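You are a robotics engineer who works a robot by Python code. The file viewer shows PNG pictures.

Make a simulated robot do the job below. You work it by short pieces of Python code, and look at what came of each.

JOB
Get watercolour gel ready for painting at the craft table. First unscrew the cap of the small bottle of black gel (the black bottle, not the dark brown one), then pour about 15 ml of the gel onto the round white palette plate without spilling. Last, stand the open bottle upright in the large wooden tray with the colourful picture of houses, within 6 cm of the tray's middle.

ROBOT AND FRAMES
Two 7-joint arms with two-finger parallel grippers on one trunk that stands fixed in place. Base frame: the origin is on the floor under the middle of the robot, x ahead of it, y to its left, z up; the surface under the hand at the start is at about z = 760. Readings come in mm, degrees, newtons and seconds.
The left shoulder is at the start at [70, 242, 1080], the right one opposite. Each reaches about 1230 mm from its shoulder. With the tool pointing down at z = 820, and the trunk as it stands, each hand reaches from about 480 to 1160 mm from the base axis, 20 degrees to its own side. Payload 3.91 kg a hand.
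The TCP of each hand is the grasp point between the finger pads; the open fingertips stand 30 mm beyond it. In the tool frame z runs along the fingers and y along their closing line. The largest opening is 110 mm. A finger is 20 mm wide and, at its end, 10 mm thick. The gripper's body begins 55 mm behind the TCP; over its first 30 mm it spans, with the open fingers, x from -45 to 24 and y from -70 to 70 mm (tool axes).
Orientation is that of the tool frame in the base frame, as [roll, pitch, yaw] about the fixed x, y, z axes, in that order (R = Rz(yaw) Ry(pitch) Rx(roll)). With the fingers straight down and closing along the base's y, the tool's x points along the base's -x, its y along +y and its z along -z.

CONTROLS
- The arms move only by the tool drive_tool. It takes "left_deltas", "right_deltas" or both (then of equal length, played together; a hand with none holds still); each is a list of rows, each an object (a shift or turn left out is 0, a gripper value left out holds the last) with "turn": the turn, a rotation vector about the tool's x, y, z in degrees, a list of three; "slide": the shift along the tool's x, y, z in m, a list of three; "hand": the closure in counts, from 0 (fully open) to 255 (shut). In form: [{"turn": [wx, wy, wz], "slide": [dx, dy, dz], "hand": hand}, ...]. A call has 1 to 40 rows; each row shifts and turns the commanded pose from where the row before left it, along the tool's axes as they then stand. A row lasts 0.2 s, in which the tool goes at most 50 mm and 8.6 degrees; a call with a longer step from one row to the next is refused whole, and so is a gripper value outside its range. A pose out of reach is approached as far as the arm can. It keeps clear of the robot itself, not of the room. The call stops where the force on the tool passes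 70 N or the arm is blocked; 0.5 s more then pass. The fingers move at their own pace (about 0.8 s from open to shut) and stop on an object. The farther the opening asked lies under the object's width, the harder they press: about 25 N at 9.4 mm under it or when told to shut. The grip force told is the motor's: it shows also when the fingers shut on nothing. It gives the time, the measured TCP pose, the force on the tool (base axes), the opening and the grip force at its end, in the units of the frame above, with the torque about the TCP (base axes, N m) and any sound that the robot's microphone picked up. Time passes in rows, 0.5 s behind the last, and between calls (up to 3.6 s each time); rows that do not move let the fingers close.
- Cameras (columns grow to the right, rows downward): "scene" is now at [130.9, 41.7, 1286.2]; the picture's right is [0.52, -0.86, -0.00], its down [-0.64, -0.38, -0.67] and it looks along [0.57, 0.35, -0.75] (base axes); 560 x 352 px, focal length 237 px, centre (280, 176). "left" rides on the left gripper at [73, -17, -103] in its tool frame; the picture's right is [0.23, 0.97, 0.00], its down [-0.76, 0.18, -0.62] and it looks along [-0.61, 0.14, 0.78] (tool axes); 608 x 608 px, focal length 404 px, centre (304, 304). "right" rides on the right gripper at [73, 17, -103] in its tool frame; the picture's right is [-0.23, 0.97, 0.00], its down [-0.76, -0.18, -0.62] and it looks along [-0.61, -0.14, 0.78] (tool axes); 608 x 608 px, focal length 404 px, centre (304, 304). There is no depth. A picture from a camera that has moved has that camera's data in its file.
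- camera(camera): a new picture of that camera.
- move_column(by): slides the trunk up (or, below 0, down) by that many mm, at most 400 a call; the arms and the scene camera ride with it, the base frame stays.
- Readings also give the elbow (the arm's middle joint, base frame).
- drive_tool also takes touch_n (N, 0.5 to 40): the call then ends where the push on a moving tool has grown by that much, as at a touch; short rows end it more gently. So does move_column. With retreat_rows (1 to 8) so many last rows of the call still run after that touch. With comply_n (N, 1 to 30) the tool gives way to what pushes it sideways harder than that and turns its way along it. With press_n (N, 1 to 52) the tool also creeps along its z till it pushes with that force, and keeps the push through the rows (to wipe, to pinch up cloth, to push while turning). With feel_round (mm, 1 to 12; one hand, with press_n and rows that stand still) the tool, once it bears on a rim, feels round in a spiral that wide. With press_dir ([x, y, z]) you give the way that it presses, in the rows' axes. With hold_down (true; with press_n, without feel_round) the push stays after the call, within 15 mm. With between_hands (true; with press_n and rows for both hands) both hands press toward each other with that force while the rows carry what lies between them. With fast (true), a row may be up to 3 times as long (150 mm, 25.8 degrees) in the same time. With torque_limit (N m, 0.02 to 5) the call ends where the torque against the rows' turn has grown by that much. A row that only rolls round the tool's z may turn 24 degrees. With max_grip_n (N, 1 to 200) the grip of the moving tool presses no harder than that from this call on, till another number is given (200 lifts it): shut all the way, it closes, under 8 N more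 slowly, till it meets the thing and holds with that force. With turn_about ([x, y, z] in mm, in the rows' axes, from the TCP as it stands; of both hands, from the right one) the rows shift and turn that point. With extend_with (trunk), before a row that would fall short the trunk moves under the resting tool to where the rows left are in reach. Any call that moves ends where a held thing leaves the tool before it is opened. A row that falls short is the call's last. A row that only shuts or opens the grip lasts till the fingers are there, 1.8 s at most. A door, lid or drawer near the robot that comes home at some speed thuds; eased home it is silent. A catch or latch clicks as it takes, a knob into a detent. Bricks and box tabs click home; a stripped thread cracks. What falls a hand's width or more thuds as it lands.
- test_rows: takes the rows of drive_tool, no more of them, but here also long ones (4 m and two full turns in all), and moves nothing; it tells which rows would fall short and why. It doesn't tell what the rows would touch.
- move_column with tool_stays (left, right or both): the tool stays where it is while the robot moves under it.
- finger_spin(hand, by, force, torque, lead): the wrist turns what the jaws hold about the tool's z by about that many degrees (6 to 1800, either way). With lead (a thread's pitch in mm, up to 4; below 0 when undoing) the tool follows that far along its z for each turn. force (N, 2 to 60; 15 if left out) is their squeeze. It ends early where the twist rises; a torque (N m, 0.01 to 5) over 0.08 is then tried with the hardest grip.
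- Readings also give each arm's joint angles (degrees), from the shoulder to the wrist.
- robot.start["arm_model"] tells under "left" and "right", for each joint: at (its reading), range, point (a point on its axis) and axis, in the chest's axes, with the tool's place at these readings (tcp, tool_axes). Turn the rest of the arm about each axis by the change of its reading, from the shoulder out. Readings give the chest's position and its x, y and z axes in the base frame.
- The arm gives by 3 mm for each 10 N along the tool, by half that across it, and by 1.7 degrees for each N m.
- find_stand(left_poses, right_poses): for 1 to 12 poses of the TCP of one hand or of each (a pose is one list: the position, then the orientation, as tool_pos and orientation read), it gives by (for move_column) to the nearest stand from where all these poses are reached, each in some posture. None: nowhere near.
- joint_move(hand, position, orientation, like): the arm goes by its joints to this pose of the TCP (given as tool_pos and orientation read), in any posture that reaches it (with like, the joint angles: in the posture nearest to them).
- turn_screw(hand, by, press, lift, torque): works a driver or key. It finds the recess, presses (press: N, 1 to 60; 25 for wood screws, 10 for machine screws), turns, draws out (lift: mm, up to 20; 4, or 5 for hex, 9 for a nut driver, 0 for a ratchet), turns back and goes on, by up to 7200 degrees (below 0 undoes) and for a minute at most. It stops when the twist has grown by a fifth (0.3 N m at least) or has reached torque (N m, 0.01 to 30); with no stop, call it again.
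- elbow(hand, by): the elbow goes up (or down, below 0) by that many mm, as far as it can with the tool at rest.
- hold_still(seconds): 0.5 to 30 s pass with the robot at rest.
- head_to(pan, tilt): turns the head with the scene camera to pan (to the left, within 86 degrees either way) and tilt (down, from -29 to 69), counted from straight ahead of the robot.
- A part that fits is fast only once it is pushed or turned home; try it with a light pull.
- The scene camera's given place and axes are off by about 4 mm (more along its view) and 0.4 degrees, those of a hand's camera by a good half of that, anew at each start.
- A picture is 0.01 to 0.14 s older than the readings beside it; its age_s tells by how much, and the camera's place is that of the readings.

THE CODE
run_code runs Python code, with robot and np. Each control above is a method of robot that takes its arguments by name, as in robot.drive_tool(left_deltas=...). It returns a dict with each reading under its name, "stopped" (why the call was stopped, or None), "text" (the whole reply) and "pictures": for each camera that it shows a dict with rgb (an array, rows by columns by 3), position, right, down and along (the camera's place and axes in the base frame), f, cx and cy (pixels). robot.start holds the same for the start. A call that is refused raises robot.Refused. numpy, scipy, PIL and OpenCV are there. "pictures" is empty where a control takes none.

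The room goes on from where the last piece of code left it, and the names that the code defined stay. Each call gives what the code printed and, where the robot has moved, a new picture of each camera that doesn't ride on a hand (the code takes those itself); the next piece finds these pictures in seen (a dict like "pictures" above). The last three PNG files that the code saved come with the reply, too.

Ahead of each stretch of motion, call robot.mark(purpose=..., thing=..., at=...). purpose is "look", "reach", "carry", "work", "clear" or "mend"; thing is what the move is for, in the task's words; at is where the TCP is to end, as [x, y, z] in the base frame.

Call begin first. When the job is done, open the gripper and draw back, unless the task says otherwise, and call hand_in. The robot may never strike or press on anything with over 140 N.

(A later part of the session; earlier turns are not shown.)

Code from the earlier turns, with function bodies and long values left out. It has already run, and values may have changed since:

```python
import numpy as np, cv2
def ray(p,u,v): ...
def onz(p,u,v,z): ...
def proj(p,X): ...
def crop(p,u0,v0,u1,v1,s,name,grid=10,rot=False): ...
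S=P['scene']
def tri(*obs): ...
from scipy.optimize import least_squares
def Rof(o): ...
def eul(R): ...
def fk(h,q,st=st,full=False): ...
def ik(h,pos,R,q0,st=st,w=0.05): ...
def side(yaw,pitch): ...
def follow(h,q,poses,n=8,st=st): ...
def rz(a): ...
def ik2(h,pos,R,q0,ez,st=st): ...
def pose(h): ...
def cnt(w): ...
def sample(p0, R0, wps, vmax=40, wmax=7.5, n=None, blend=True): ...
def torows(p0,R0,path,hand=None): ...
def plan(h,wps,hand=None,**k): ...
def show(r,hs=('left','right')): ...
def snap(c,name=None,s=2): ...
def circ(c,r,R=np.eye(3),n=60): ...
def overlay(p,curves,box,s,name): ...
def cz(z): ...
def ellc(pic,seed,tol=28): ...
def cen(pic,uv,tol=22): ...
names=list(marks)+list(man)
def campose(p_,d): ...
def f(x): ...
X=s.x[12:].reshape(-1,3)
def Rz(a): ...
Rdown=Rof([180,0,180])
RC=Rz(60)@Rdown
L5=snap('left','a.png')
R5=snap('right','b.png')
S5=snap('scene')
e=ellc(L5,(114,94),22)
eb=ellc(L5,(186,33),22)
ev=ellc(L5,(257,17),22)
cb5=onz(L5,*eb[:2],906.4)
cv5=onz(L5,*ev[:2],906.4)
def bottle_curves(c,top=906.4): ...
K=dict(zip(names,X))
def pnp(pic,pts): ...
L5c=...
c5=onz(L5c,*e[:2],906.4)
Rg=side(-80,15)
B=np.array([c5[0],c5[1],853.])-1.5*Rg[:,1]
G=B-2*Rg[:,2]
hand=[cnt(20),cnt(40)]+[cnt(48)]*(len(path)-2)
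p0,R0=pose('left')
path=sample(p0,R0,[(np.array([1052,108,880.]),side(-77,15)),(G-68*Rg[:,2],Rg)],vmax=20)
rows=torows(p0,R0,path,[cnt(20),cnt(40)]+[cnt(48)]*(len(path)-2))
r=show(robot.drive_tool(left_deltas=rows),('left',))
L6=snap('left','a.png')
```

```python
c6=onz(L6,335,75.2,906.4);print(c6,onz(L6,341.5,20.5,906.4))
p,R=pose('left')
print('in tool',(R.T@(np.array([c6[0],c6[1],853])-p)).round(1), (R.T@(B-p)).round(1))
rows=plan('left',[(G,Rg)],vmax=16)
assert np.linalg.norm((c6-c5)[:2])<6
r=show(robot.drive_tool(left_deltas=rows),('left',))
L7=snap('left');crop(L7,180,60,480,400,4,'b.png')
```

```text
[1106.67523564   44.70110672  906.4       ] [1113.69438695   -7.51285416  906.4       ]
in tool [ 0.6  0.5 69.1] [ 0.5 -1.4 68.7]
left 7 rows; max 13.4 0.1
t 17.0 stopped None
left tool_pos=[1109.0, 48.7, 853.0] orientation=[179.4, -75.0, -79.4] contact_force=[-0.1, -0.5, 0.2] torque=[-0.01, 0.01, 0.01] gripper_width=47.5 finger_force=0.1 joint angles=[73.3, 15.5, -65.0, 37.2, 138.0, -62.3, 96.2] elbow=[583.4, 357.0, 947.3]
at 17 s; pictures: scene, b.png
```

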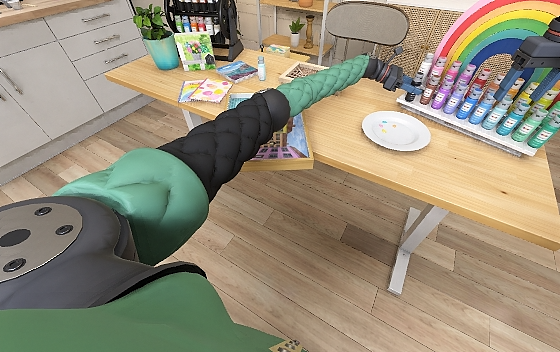

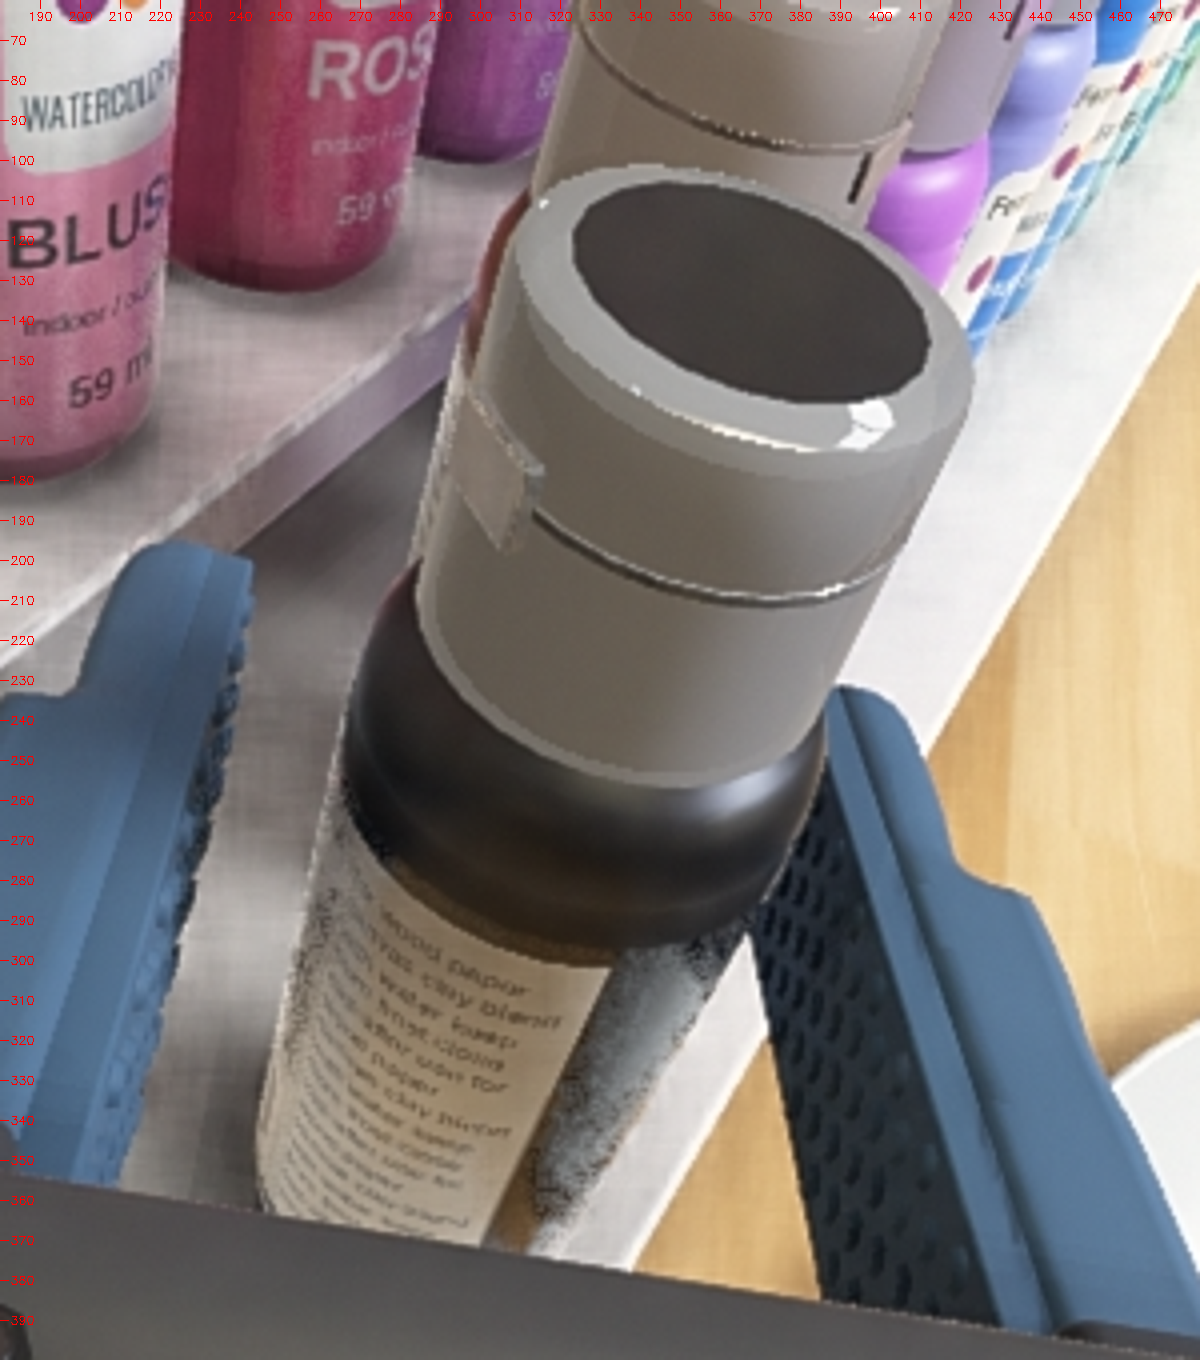

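```python
r=show(robot.drive_tool(left_deltas=[{'hand':255}],max_grip_n=60),('left',))
L8=snap('left')
r=show(robot.hold_still(seconds=1.5),('left',));print(r['left_mean force'] if 'left_mean force' in r else r['text'])
L9=snap('left')
print(ellc(L7,(367,133)),ellc(L8,(367,133)),ellc(L9,(367,133)))
crop(L8,180,60,480,400,3,'a.png');crop(L9,180,60,480,400,3,'b.png')
```

```text
t 18.0 stopped None
left tool_pos=[1108.8, 48.6, 852.5] orientation=[179.2, -75.0, -79.3] contact_force=[0.8, 0.1, 1.3] torque=[-0.05, -0.03, 0.02] gripper_width=29.7 finger_force=24.8 joint angles=[73.2, 15.5, -64.9, 37.1, 137.9, -62.5, 96.2] elbow=[582.0, 353.7, 943.8]
t 19.5 stopped None
left tool_pos=[1108.8, 48.6, 852.5] orientation=[179.2, -75.0, -79.3] contact_force=[0.2, 0.9, 1.2] torque=[-0.02, -0.08, 0.0] gripper_width=29.7 finger_force=24.9 joint angles=[73.2, 15.5, -64.9, 37.0, 137.9, -62.5, 96.2] elbow=[582.0, 353.7, 943.8]
[0.04, 0.05, 1.09]
(np.float64(367.69455703532134), np.float64(133.37608569774176), 3454) (np.float64(359.6254654826697), np.float64(129.05113148095103), 3491) (np.float64(359.63358123569793), np.float64(129.0675057208238), 3496)
at 20 s; pictures: scene, a.png, b.png
```

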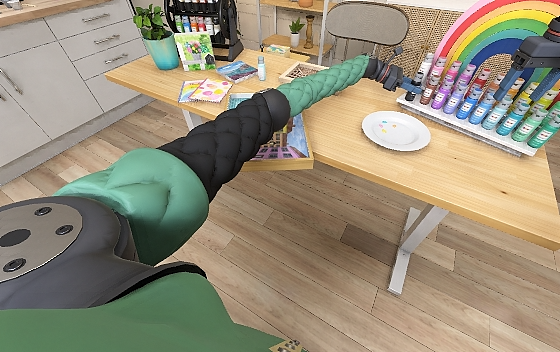

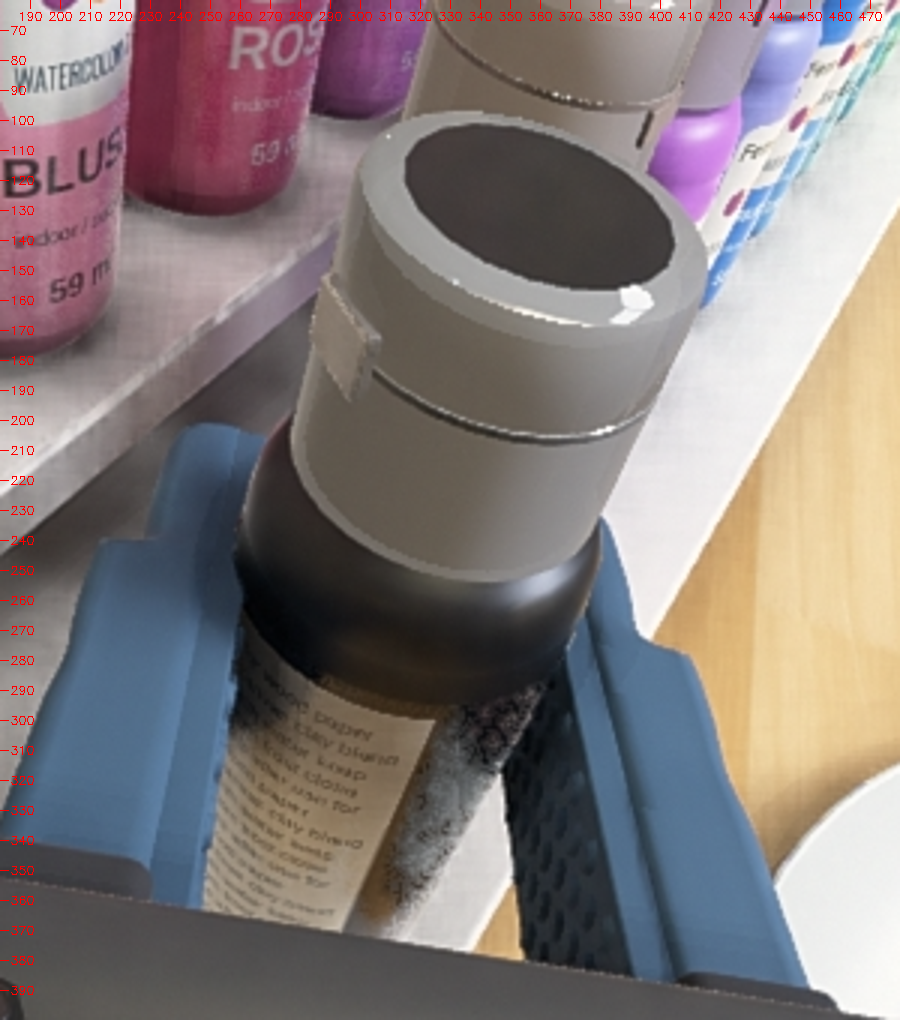

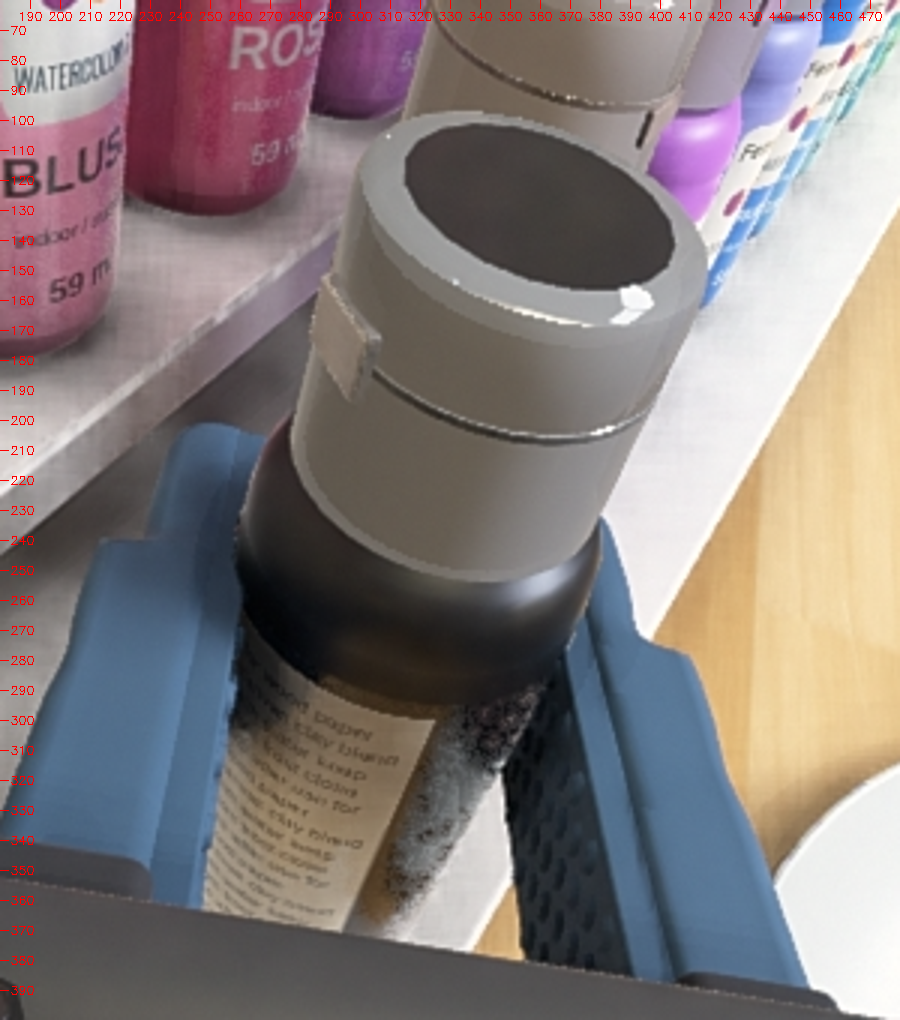

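```python
p9,R9=pose('left')
up_t=R9.T@np.array([0,0,1.])
top_t=R9.T@(onz(L9,359.6,129.06,906.4)-p9);print(up_t,top_t)
rows=plan('left',[(p9+[-1,2,10],R9)],n=3)
robot.mark(purpose='carry',thing='small bottle of black gel',at=[902,-6,857])
r=show(robot.drive_tool(left_deltas=rows),('left',))
La=snap('left')
r=show(robot.hold_still(seconds=2),('left',));print(r['left_mean force'],r['right_mean force'])
Lb=snap('left')
print(ellc(La,(360,129)),ellc(Lb,(360,129)))
crop(Lb,180,60,480,400,3,'b.png')
```

```text
[ 0.96592583  0.00361368 -0.25879382] [ 52.52147722  -0.18166315 -12.24451664]
left 3 rows; max 3.4 0.0
t 20.6 stopped None
left tool_pos=[1106.4, 50.9, 864.1] orientation=[179.0, -75.0, -79.1] contact_force=[0.0, -0.7, -0.9] torque=[0.01, 0.0, 0.0] gripper_width=29.7 finger_force=24.7 joint angles=[73.5, 16.2, -64.8, 38.4, 137.6, -62.3, 97.4] elbow=[580.7, 360.5, 946.1]
t 22.6 stopped None
left tool_pos=[1106.3, 50.7, 864.0] orientation=[179.0, -75.0, -79.1] contact_force=[-0.2, -0.3, -0.4] torque=[0.0, 0.01, -0.03] gripper_width=29.7 finger_force=24.4 joint angles=[73.5, 16.2, -64.8, 38.5, 137.6, -62.3, 97.4] elbow=[581.3, 360.7, 946.7]
[-0.09, -0.05, -0.71] [0.08, -0.06, -0.13]
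(np.float64(359.63889682766506), np.float64(129.0678765361532), 3499) (np.float64(359.6016318350988), np.float64(129.05568279415974), 3493)
at 23 s; pictures: scene, b.png
```

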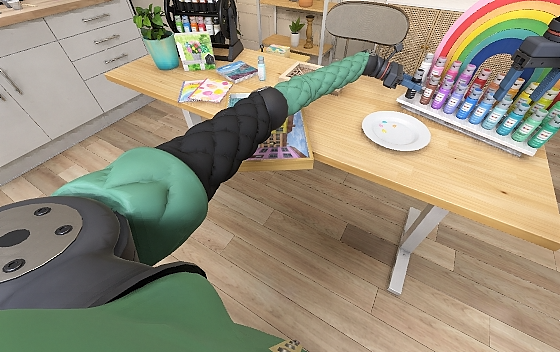

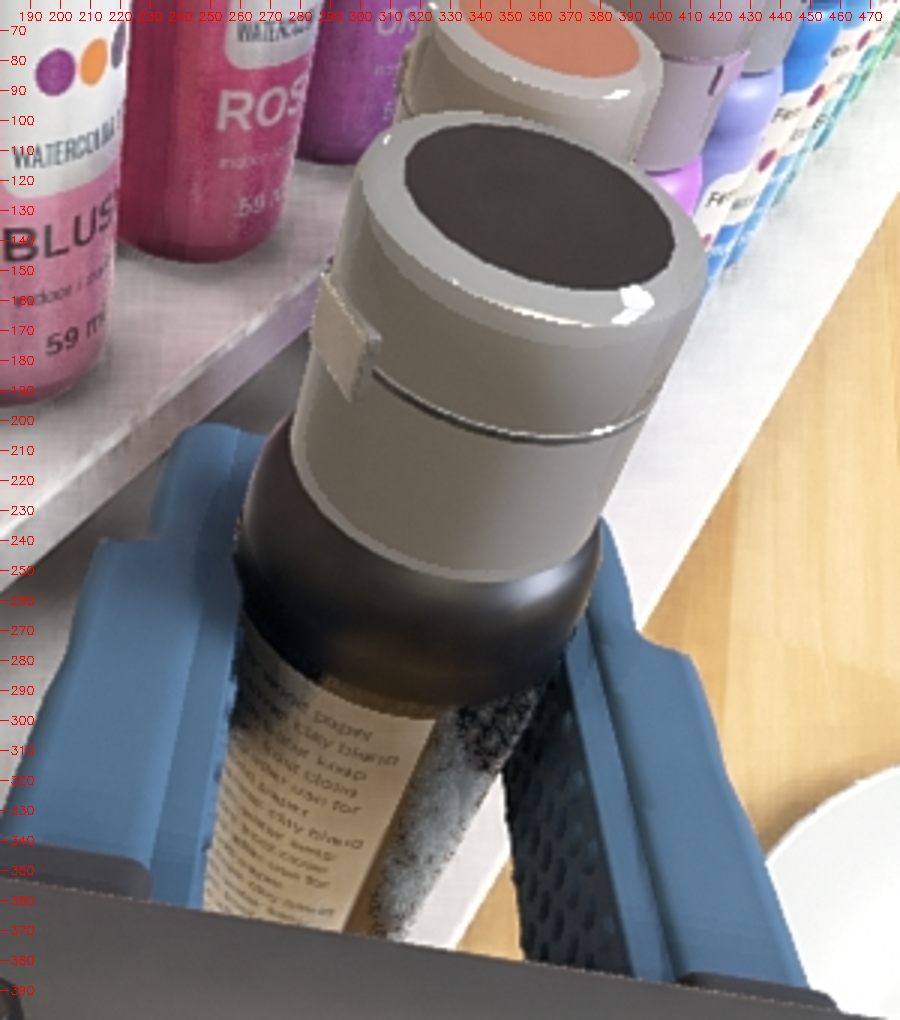

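```python
top_t[1]=0
RU=R9.copy()
topU=np.array([905,-10,910.])
pU=topU-RU@top_t
p0,R0=pose('left')
n=12
pathL=sample(p0,R0,[(p0+[-50,0,8],R0),(pU,RU)],vmax=25,n=n)
pr,Rr0=pose('right')
pH=topU+[0,0,68]
pathR=sample(pr,Rr0,[(pH,RC)],n=n)
rowsL=torows(p0,R0,pathL);rowsR=torows(pr,Rr0,pathR,np.linspace(cnt(75),cnt(44),n).round())
t=robot.test_rows(left_deltas=rowsL,right_deltas=rowsR)['text'];print(t)
robot.mark(purpose='carry',thing='small bottle of black gel',at=pU.round().tolist())
r=show(robot.drive_tool(left_deltas=rowsL,right_deltas=rowsR))
L10=snap('left','a.png');R10=snap('right','b.png');S10=snap('scene');crop(S10,300,0,520,170,6,'c.png')
```

```text
every row is in reach
t 26.1 stopped None
left tool_pos=[905.7, -8.5, 856.2] orientation=[179.0, -75.1, -79.1] contact_force=[-0.7, 0.5, -0.3] torque=[-0.01, 0.0, -0.01] gripper_width=29.7 finger_force=25.0 joint angles=[67.2, 34.4, -72.8, 85.7, 131.6, -36.1, 115.4] elbow=[505.0, 518.8, 909.5]
right tool_pos=[903.8, -10.2, 978.7] orientation=[-179.7, 0.1, -120.2] contact_force=[0.0, -0.1, -0.5] torque=[0.0, -0.01, 0.0] gripper_width=44.0 finger_force=0.1 joint angles=[88.9, 20.6, -77.1, 77.7, 85.5, -101.5, -3.2] elbow=[588.4, -397.0, 1076.9]
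at 26 s; pictures: scene, a.png, b.png, c.png
```

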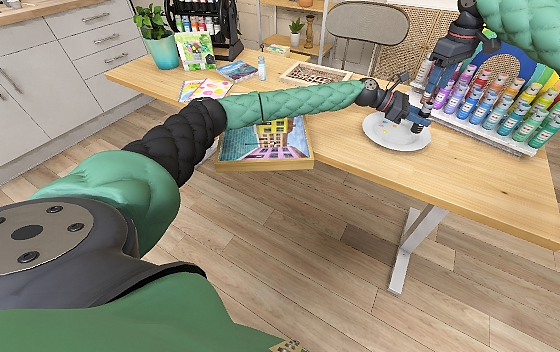

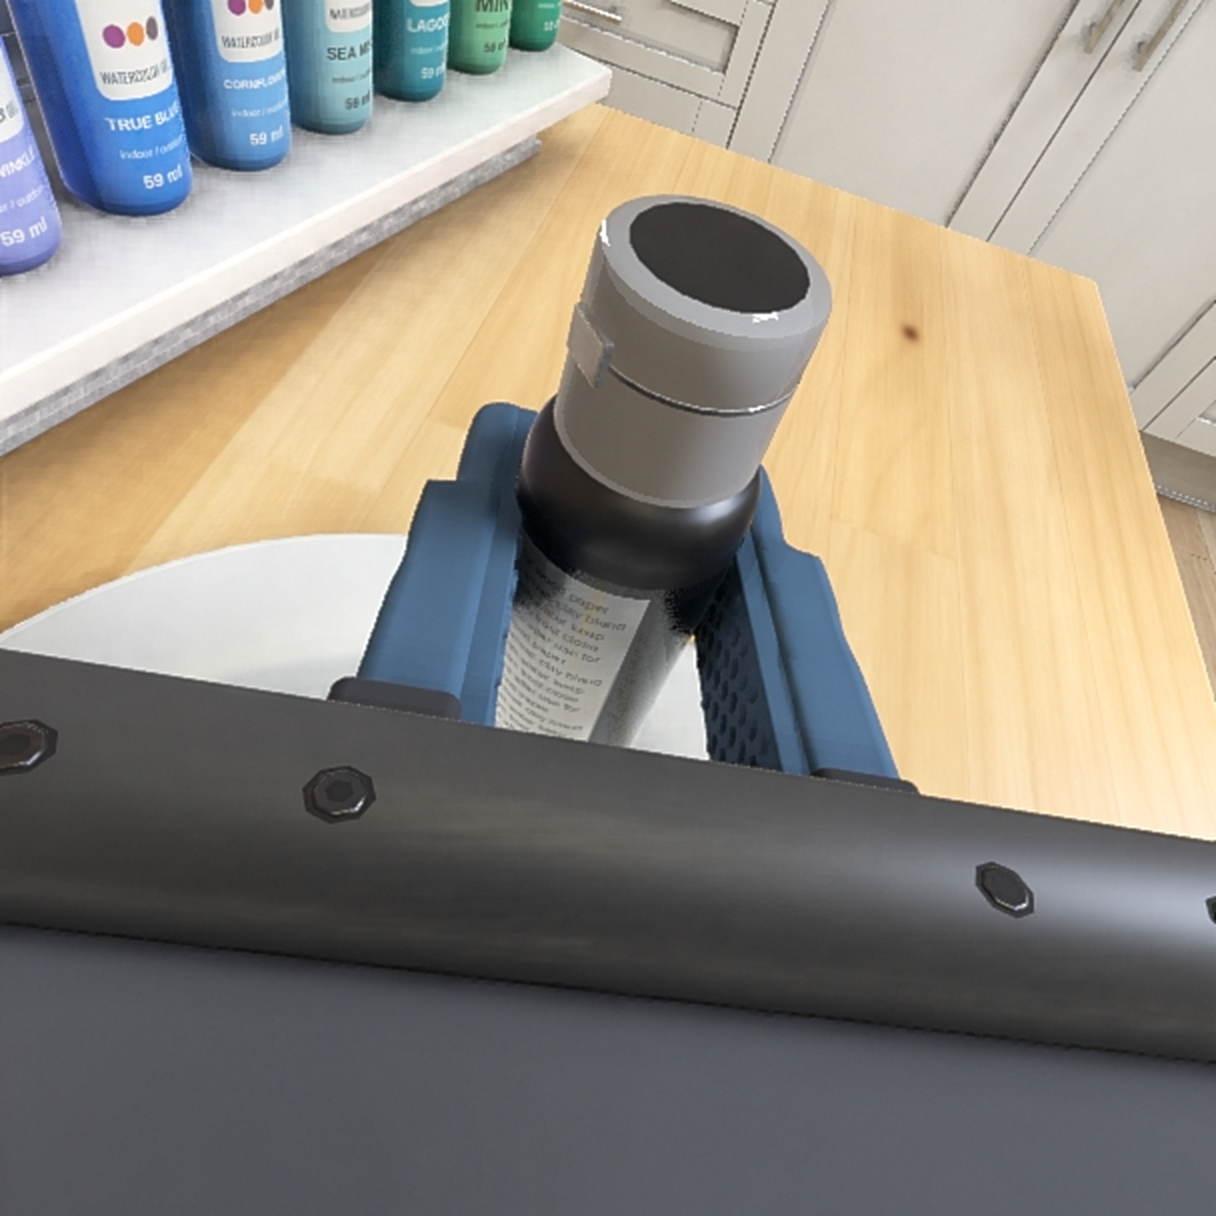

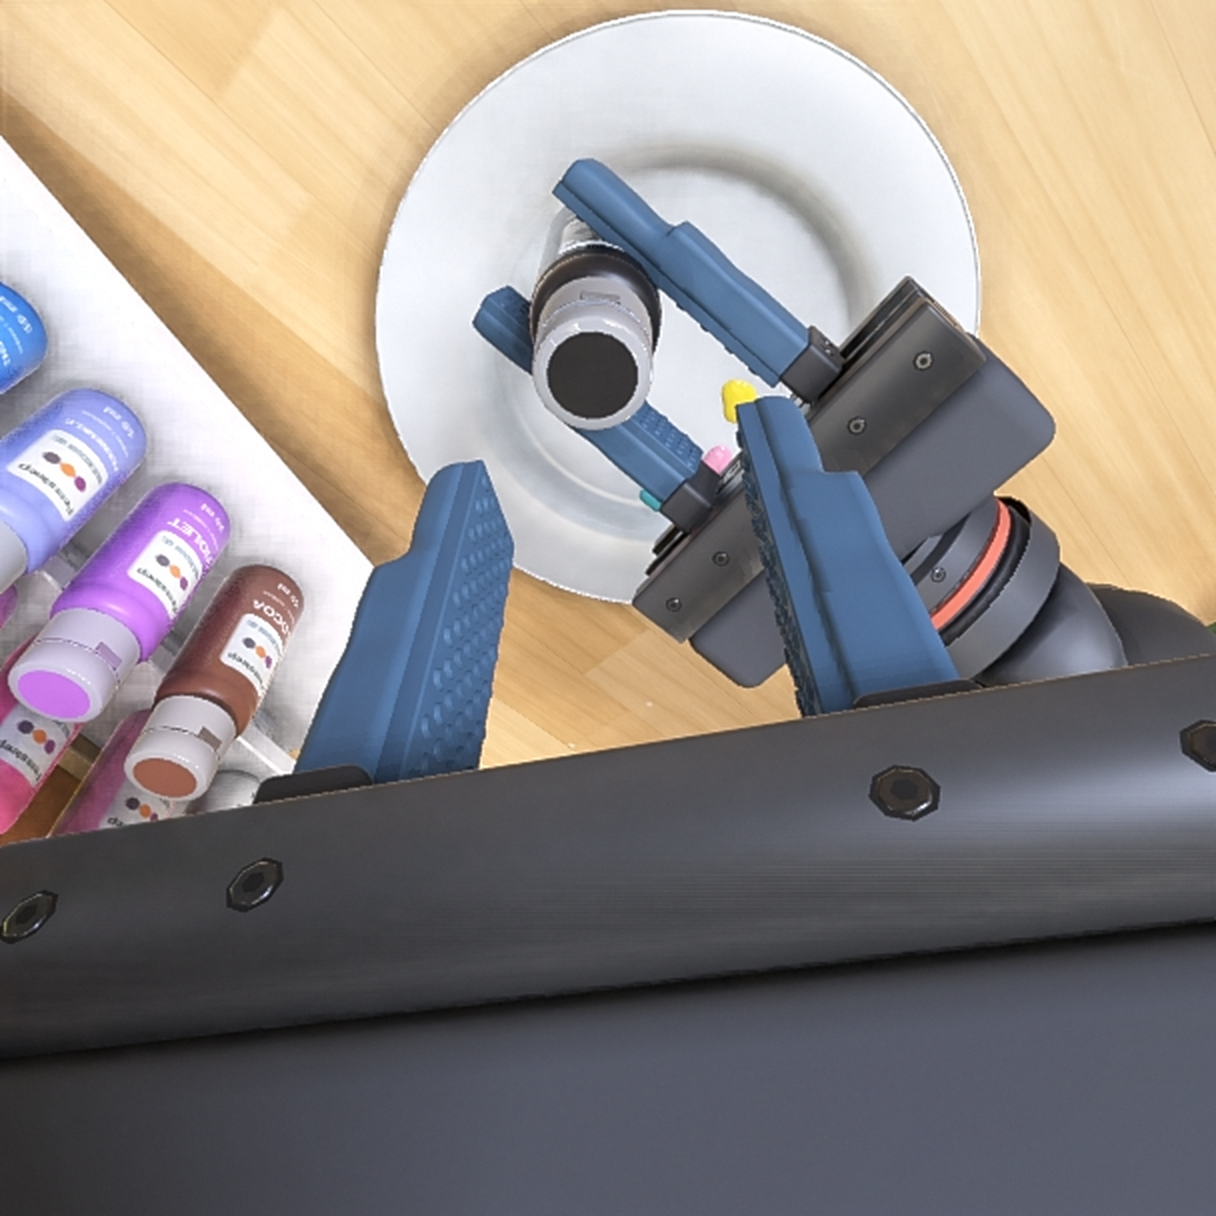

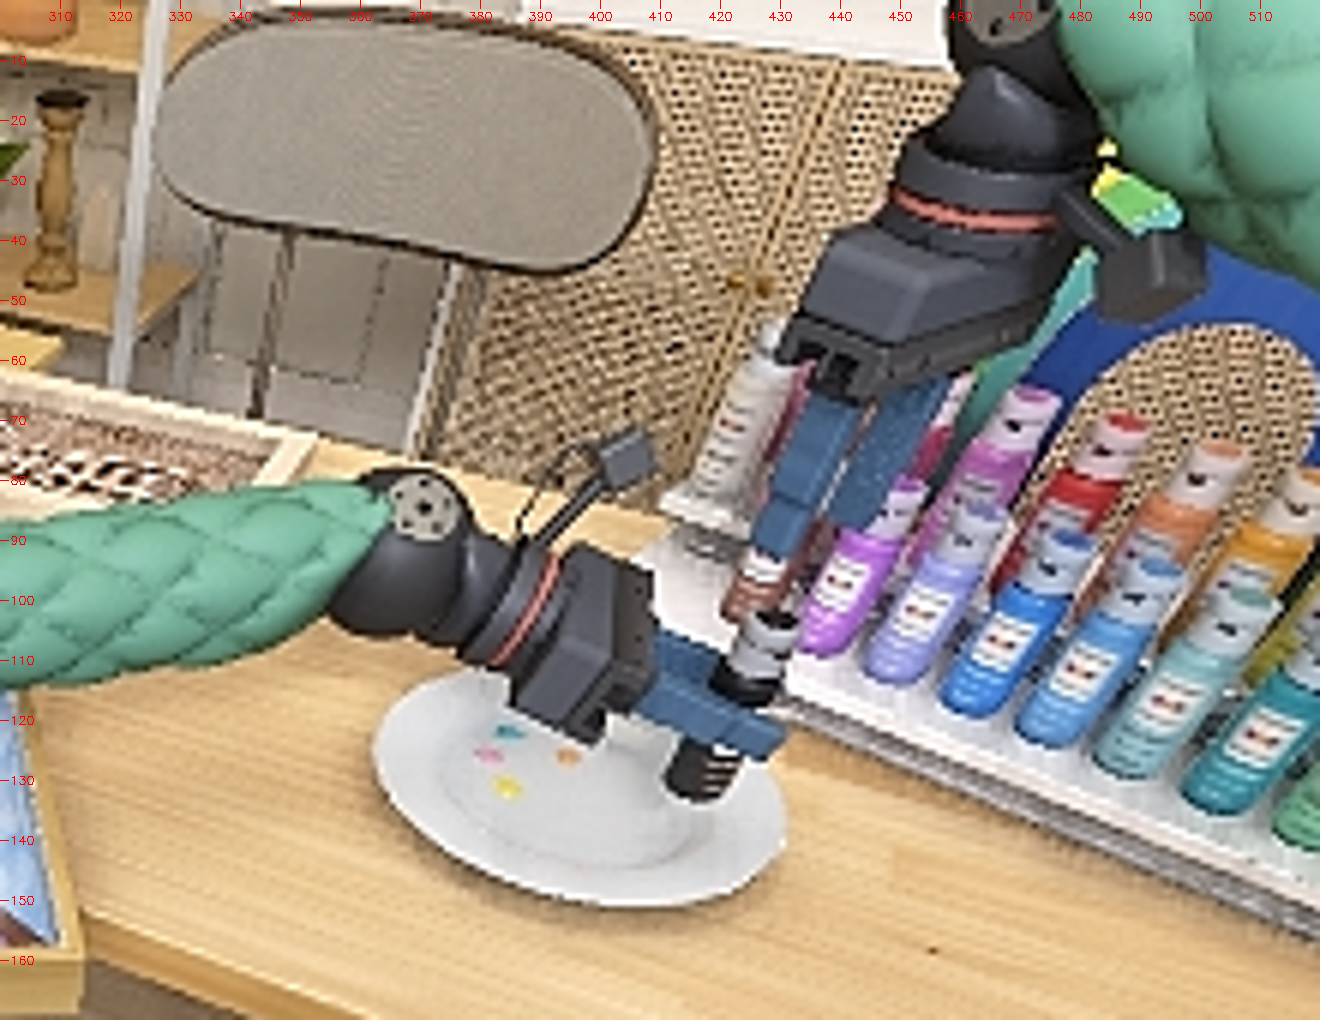

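```python
pl,Rl=pose('left');pr,Rr_=pose('right')
eL=ellc(L10,(360,129));eR=ellc(R10,(296,187));print(eL,eR)
top=pl+Rl@top_t;print('kin',top.round(1),'axis',(Rl@up_t).round(3))
print('tri',tri((L10,*eL[:2]),(R10,*eR[:2])),'right only',onz(R10,*eR[:2],top[2]).round(1))
for n,X_ in [('Ltop',(10,-23.5,30)),('Rtop',(10,23.5,30)),('Lbot',(-10,-23.5,30))]:
    print(n,proj(R10,pr+Rr_@np.array(X_)).round(1))
crop(R10,200,90,440,330,5,'a.png')
print('left cam',L10['position'],np.linalg.norm((L10['position']-top)[:2]),proj(S10,L10['position']),proj(S10,top))
for d in [(0,0,20),(0,0,30),(4,-20,20)]: print(d,proj(S10,L10['position']+d).round(1))
# plate
rim=[(188,150),(205,88),(260,27),(340,5),(420,30),(470,88),(490,140),(200,215),(260,287),(315,301)]
for z in (778,785):
    Q=np.array([onz(R10,*uv,z)[:2] for uv in rim]);s=least_squares(lambda x:np.linalg.norm(Q-x[:2],axis=1)-x[2],[900,40,110]);print(z,s.x.round(1),s.fun.round(1))
    Q=np.array([onz(S,*uv,z)[:2] for uv in [(362,125),(370,114.7),(386,110.8),(410,115.5),(425,125.5),(431,138),(424,147.5),(407,151),(385,147),(369,138)]]);s=least_squares(lambda x:np.linalg.norm(Q-x[:2],axis=1)-x[2],[900,40,110]);print(z,s.x.round(1))
print('yellow',tri((R10,369,199),(R5,549.5,228)),'pink',tri((R10,359,230),(R5,549,253)))
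```

```text
(np.float64(359.59982688978647), np.float64(129.0002885170225), 3466) (np.float64(296.27542932628796), np.float64(187.63540290620872), 1514)
kin [906.2 -10.1 910.1] axis [0.001 0.002 1.   ]
tri (array([905. , -13.2, 907.8]), [0.6, 0.6]) right only [903.7 -13.8 910.1]
Ltop [230.8 226.2]
Rtop [360.  197.9]
Lbot [248.2 271. ]
left cam [908.9  73.5 953.3] 83.64611831376382 [407.03069294  78.13105008] [430.52564348  99.47352368]
(0, 0, 20) [409.8  71.4]
(0, 0, 30) [411.2  67.9]
(4, -20, 20) [417.4  72.4]
778 [922.1  45.  113.9] [-0.6  0.6  1.8  0.7 -1.2 -2.3  1.9 -2.3  2.1 -0.7]
778 [911.8  44.7 113.2]
785 [920.5  42.5 111.3] [-0.6  0.5  1.8  0.7 -1.2 -2.3  1.9 -2.3  2.  -0.7]
785 [901.1  44.6 111.6]
yellow (array([909.1,  72. , 774.6]), [0.2, 0.2]) pink (array([932. ,  87.6, 775.9]), [0.2, 0.2])
at 26 s; pictures: a.png
```

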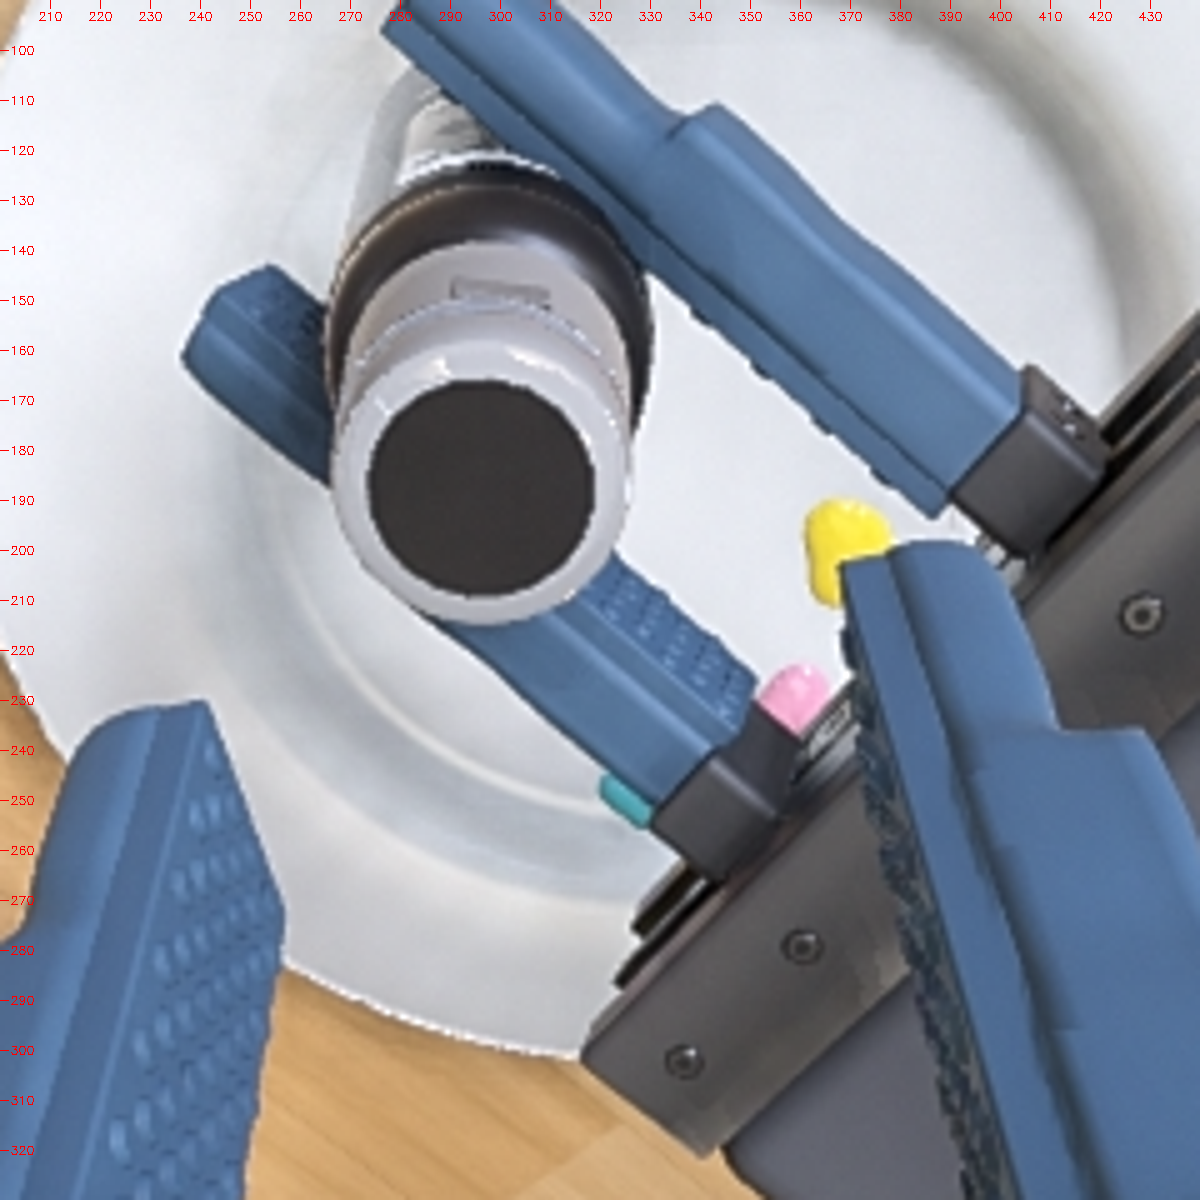

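```python
cR=onz(R10,eR[0]-7.5,eR[1]-3,908.5);print(cR)
T=np.array([905.8,-14.0,944])
robot.mark(purpose='reach',thing='cap of the black bottle',at=[906,-14,916])
r=show(robot.drive_tool(right_deltas=plan('right',[(T,RC)],vmax=16)))
L11=snap('left');R11=snap('right')
crop(L11,200,0,520,300,4,'a.png');crop(R11,180,110,440,350,5,'b.png')
```

```text
[905.66589269 -16.58294622 908.5       ]
right 5 rows; max 11.7 0.1
t 27.6 stopped None
left tool_pos=[905.8, -8.4, 856.2] orientation=[179.0, -75.1, -79.1] contact_force=[-0.1, -0.2, -0.7] torque=[0.04, 0.0, 0.0] gripper_width=29.7 finger_force=24.7 joint angles=[67.2, 34.4, -72.8, 85.7, 131.6, -36.1, 115.4] elbow=[505.0, 518.8, 909.5]
right tool_pos=[905.9, -14.2, 942.6] orientation=[180.0, -0.3, -119.8] contact_force=[-0.6, -0.1, 0.4] torque=[0.01, 0.0, 0.01] gripper_width=44.0 finger_force=0.0 joint angles=[87.1, 20.9, -78.1, 77.7, 84.4, -100.0, -4.2] elbow=[587.0, -403.4, 1062.4]
at 28 s; pictures: scene, a.png, b.png
```

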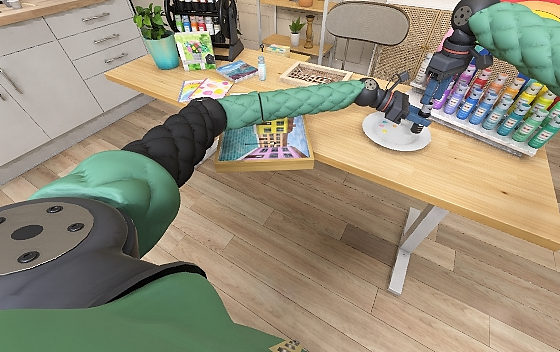

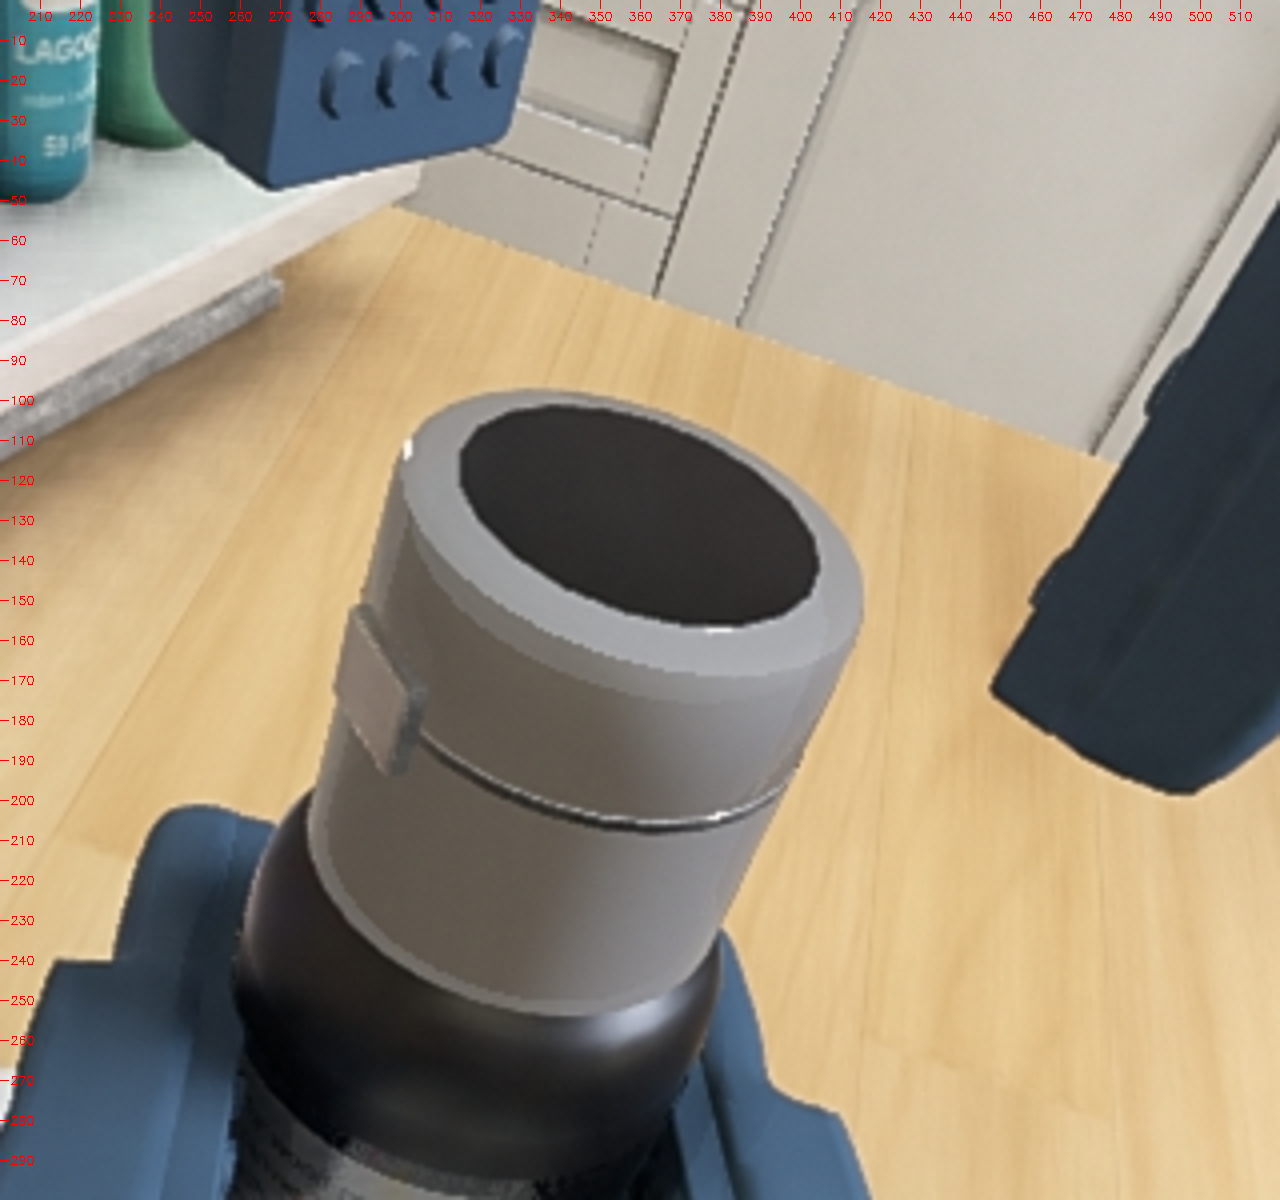

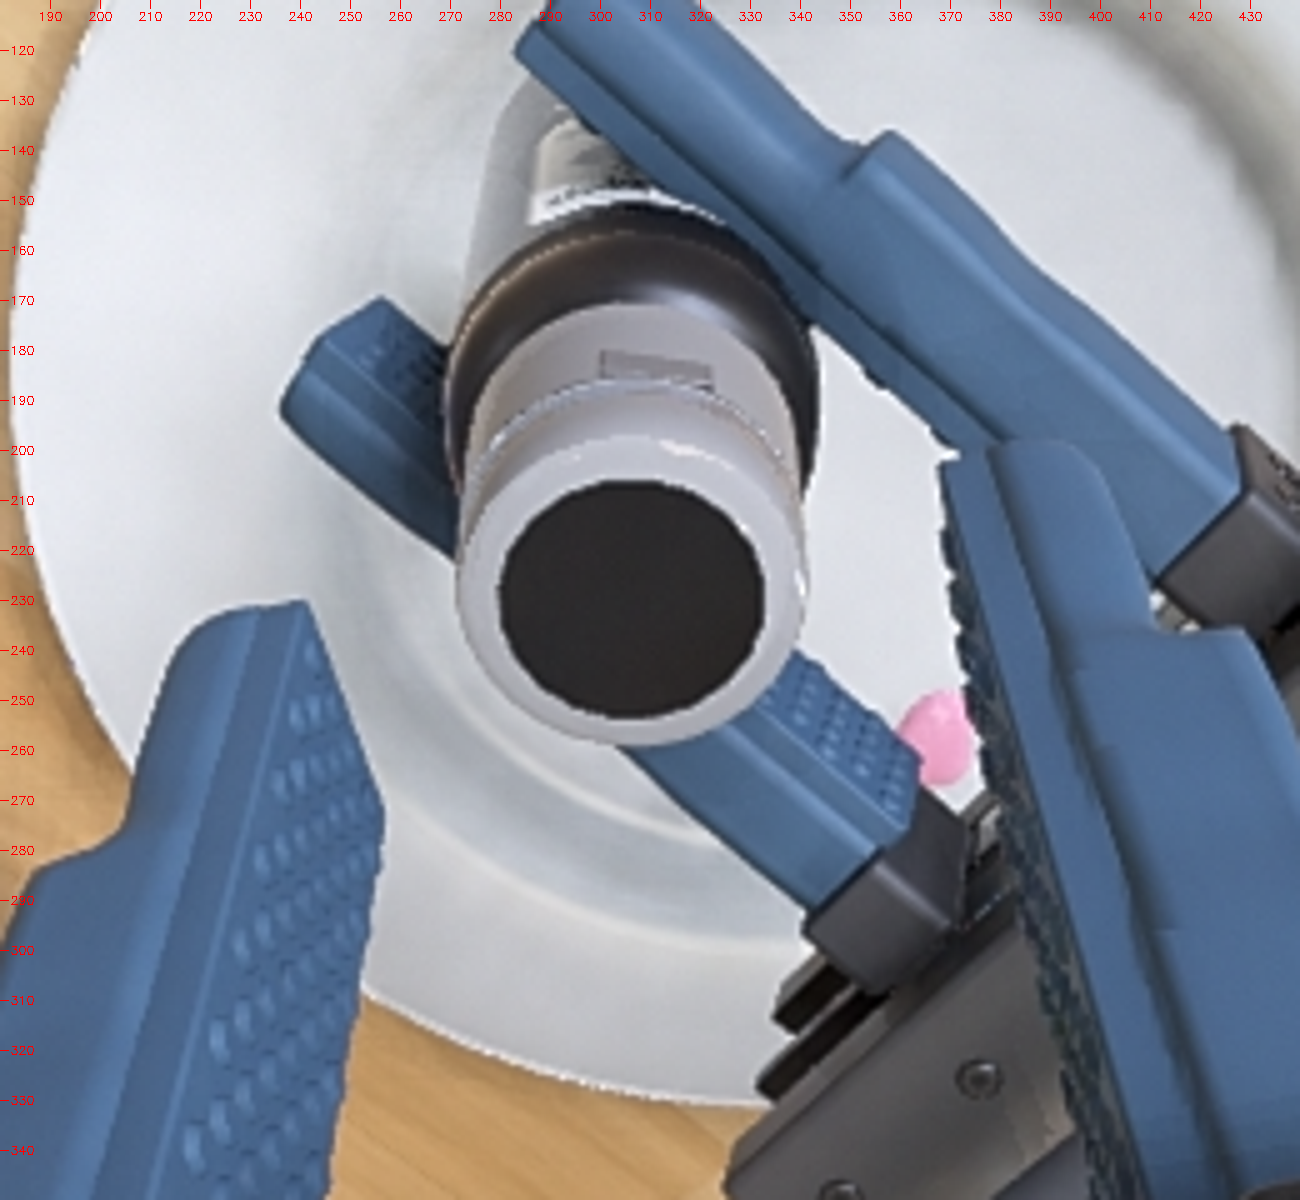

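```python
pr,Rr_=pose('right')
eL=ellc(L11,(360,129));eR=ellc(R11,(306,230));print(eL,eR)
cap,res=tri((L11,*eL[:2]),(R11,*eR[:2]));print(cap,res)
a,ra=tri((L11,267.5,48),(R11,257,273));b,rb=tri((L11,326.5,35.5),(R11,241,230));print(a,ra,b,rb,np.linalg.norm(a-b))
print('in tool',(Rr_.T@(a-pr)).round(1),(Rr_.T@(b-pr)).round(1),'cap',(Rr_.T@(cap-pr)).round(1))
c_=onz(L11,448,173,(a[2]+b[2])/2);d_=onz(R11,368,202.5,(a[2]+b[2])/2)
print('other finger',(Rr_.T@(c_-pr)).round(1),(Rr_.T@(d_-pr)).round(1))
mid=(a+b+c_+d_)/4;print('mid',mid,'cap-mid',cap-mid)
```

```text
(np.float64(359.6014116969173), np.float64(129.00763468740996), 3471) (np.float64(306.29089026915113), np.float64(229.96583850931677), 1932)
[904.9 -14.5 907. ] [0.7, 0.7]
[928.6 -16.9 915.4] [0.8, 0.8] [919.  -33.6 915.6] [0.7, 0.7] 19.263696426179493
in tool [ -9.1 -21.   27.2] [ 10.2 -21.   27.1] cap [ 0.6  0.7 35.6]
other finger [-8.7 24.7 27.1] [10.7 25.1 27.2]
mid [903.75200388 -14.01409787 915.5       ] cap-mid [ 1.14799612 -0.48590213 -8.5       ]
at 28 s; pictures: none, as the robot has not moved
```

```python
T=pr+np.array([1.0,-0.5,-29.5])
RC2=Rz(60)@Rdown
rows=plan('right',[(T,RC2)],vmax=12)
print(robot.test_rows(right_deltas=rows+[{'turn':[0,0,-20]}]*7)['text'])
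print(robot.test_rows(right_deltas=rows+[{'turn':[0,0,20]}]*6)['text'])
robot.mark(purpose='reach',thing='cap of the black bottle',at=T.round().tolist())
r=show(robot.drive_tool(right_deltas=rows,touch_n=6))
L12=snap('left');R12=snap('right');S12=snap('scene')
crop(L12,200,0,520,340,4,'a.png');crop(R12,180,110,440,400,4,'b.png');crop(S12,370,30,490,150,10,'c.png')
```

```text
right 5 rows; max 9.8 0.1
every row is in reach
every row is in reach
t 29.3 stopped None
left tool_pos=[905.8, -8.3, 856.2] orientation=[179.0, -75.1, -79.1] contact_force=[-0.3, -0.6, -0.9] torque=[0.02, -0.02, 0.02] gripper_width=29.7 finger_force=25.0 joint angles=[67.2, 34.4, -72.8, 85.7, 131.6, -36.1, 115.4] elbow=[505.0, 518.8, 909.5]
right tool_pos=[907.2, -13.4, 915.4] orientation=[179.7, 0.1, -120.2] contact_force=[-0.1, -0.3, -0.1] torque=[0.0, 0.0, -0.05] gripper_width=44.0 finger_force=0.0 joint angles=[85.2, 21.1, -78.3, 77.8, 83.2, -98.3, -3.9] elbow=[587.2, -401.9, 1044.0]
at 29 s; pictures: scene, a.png, b.png, c.png
```

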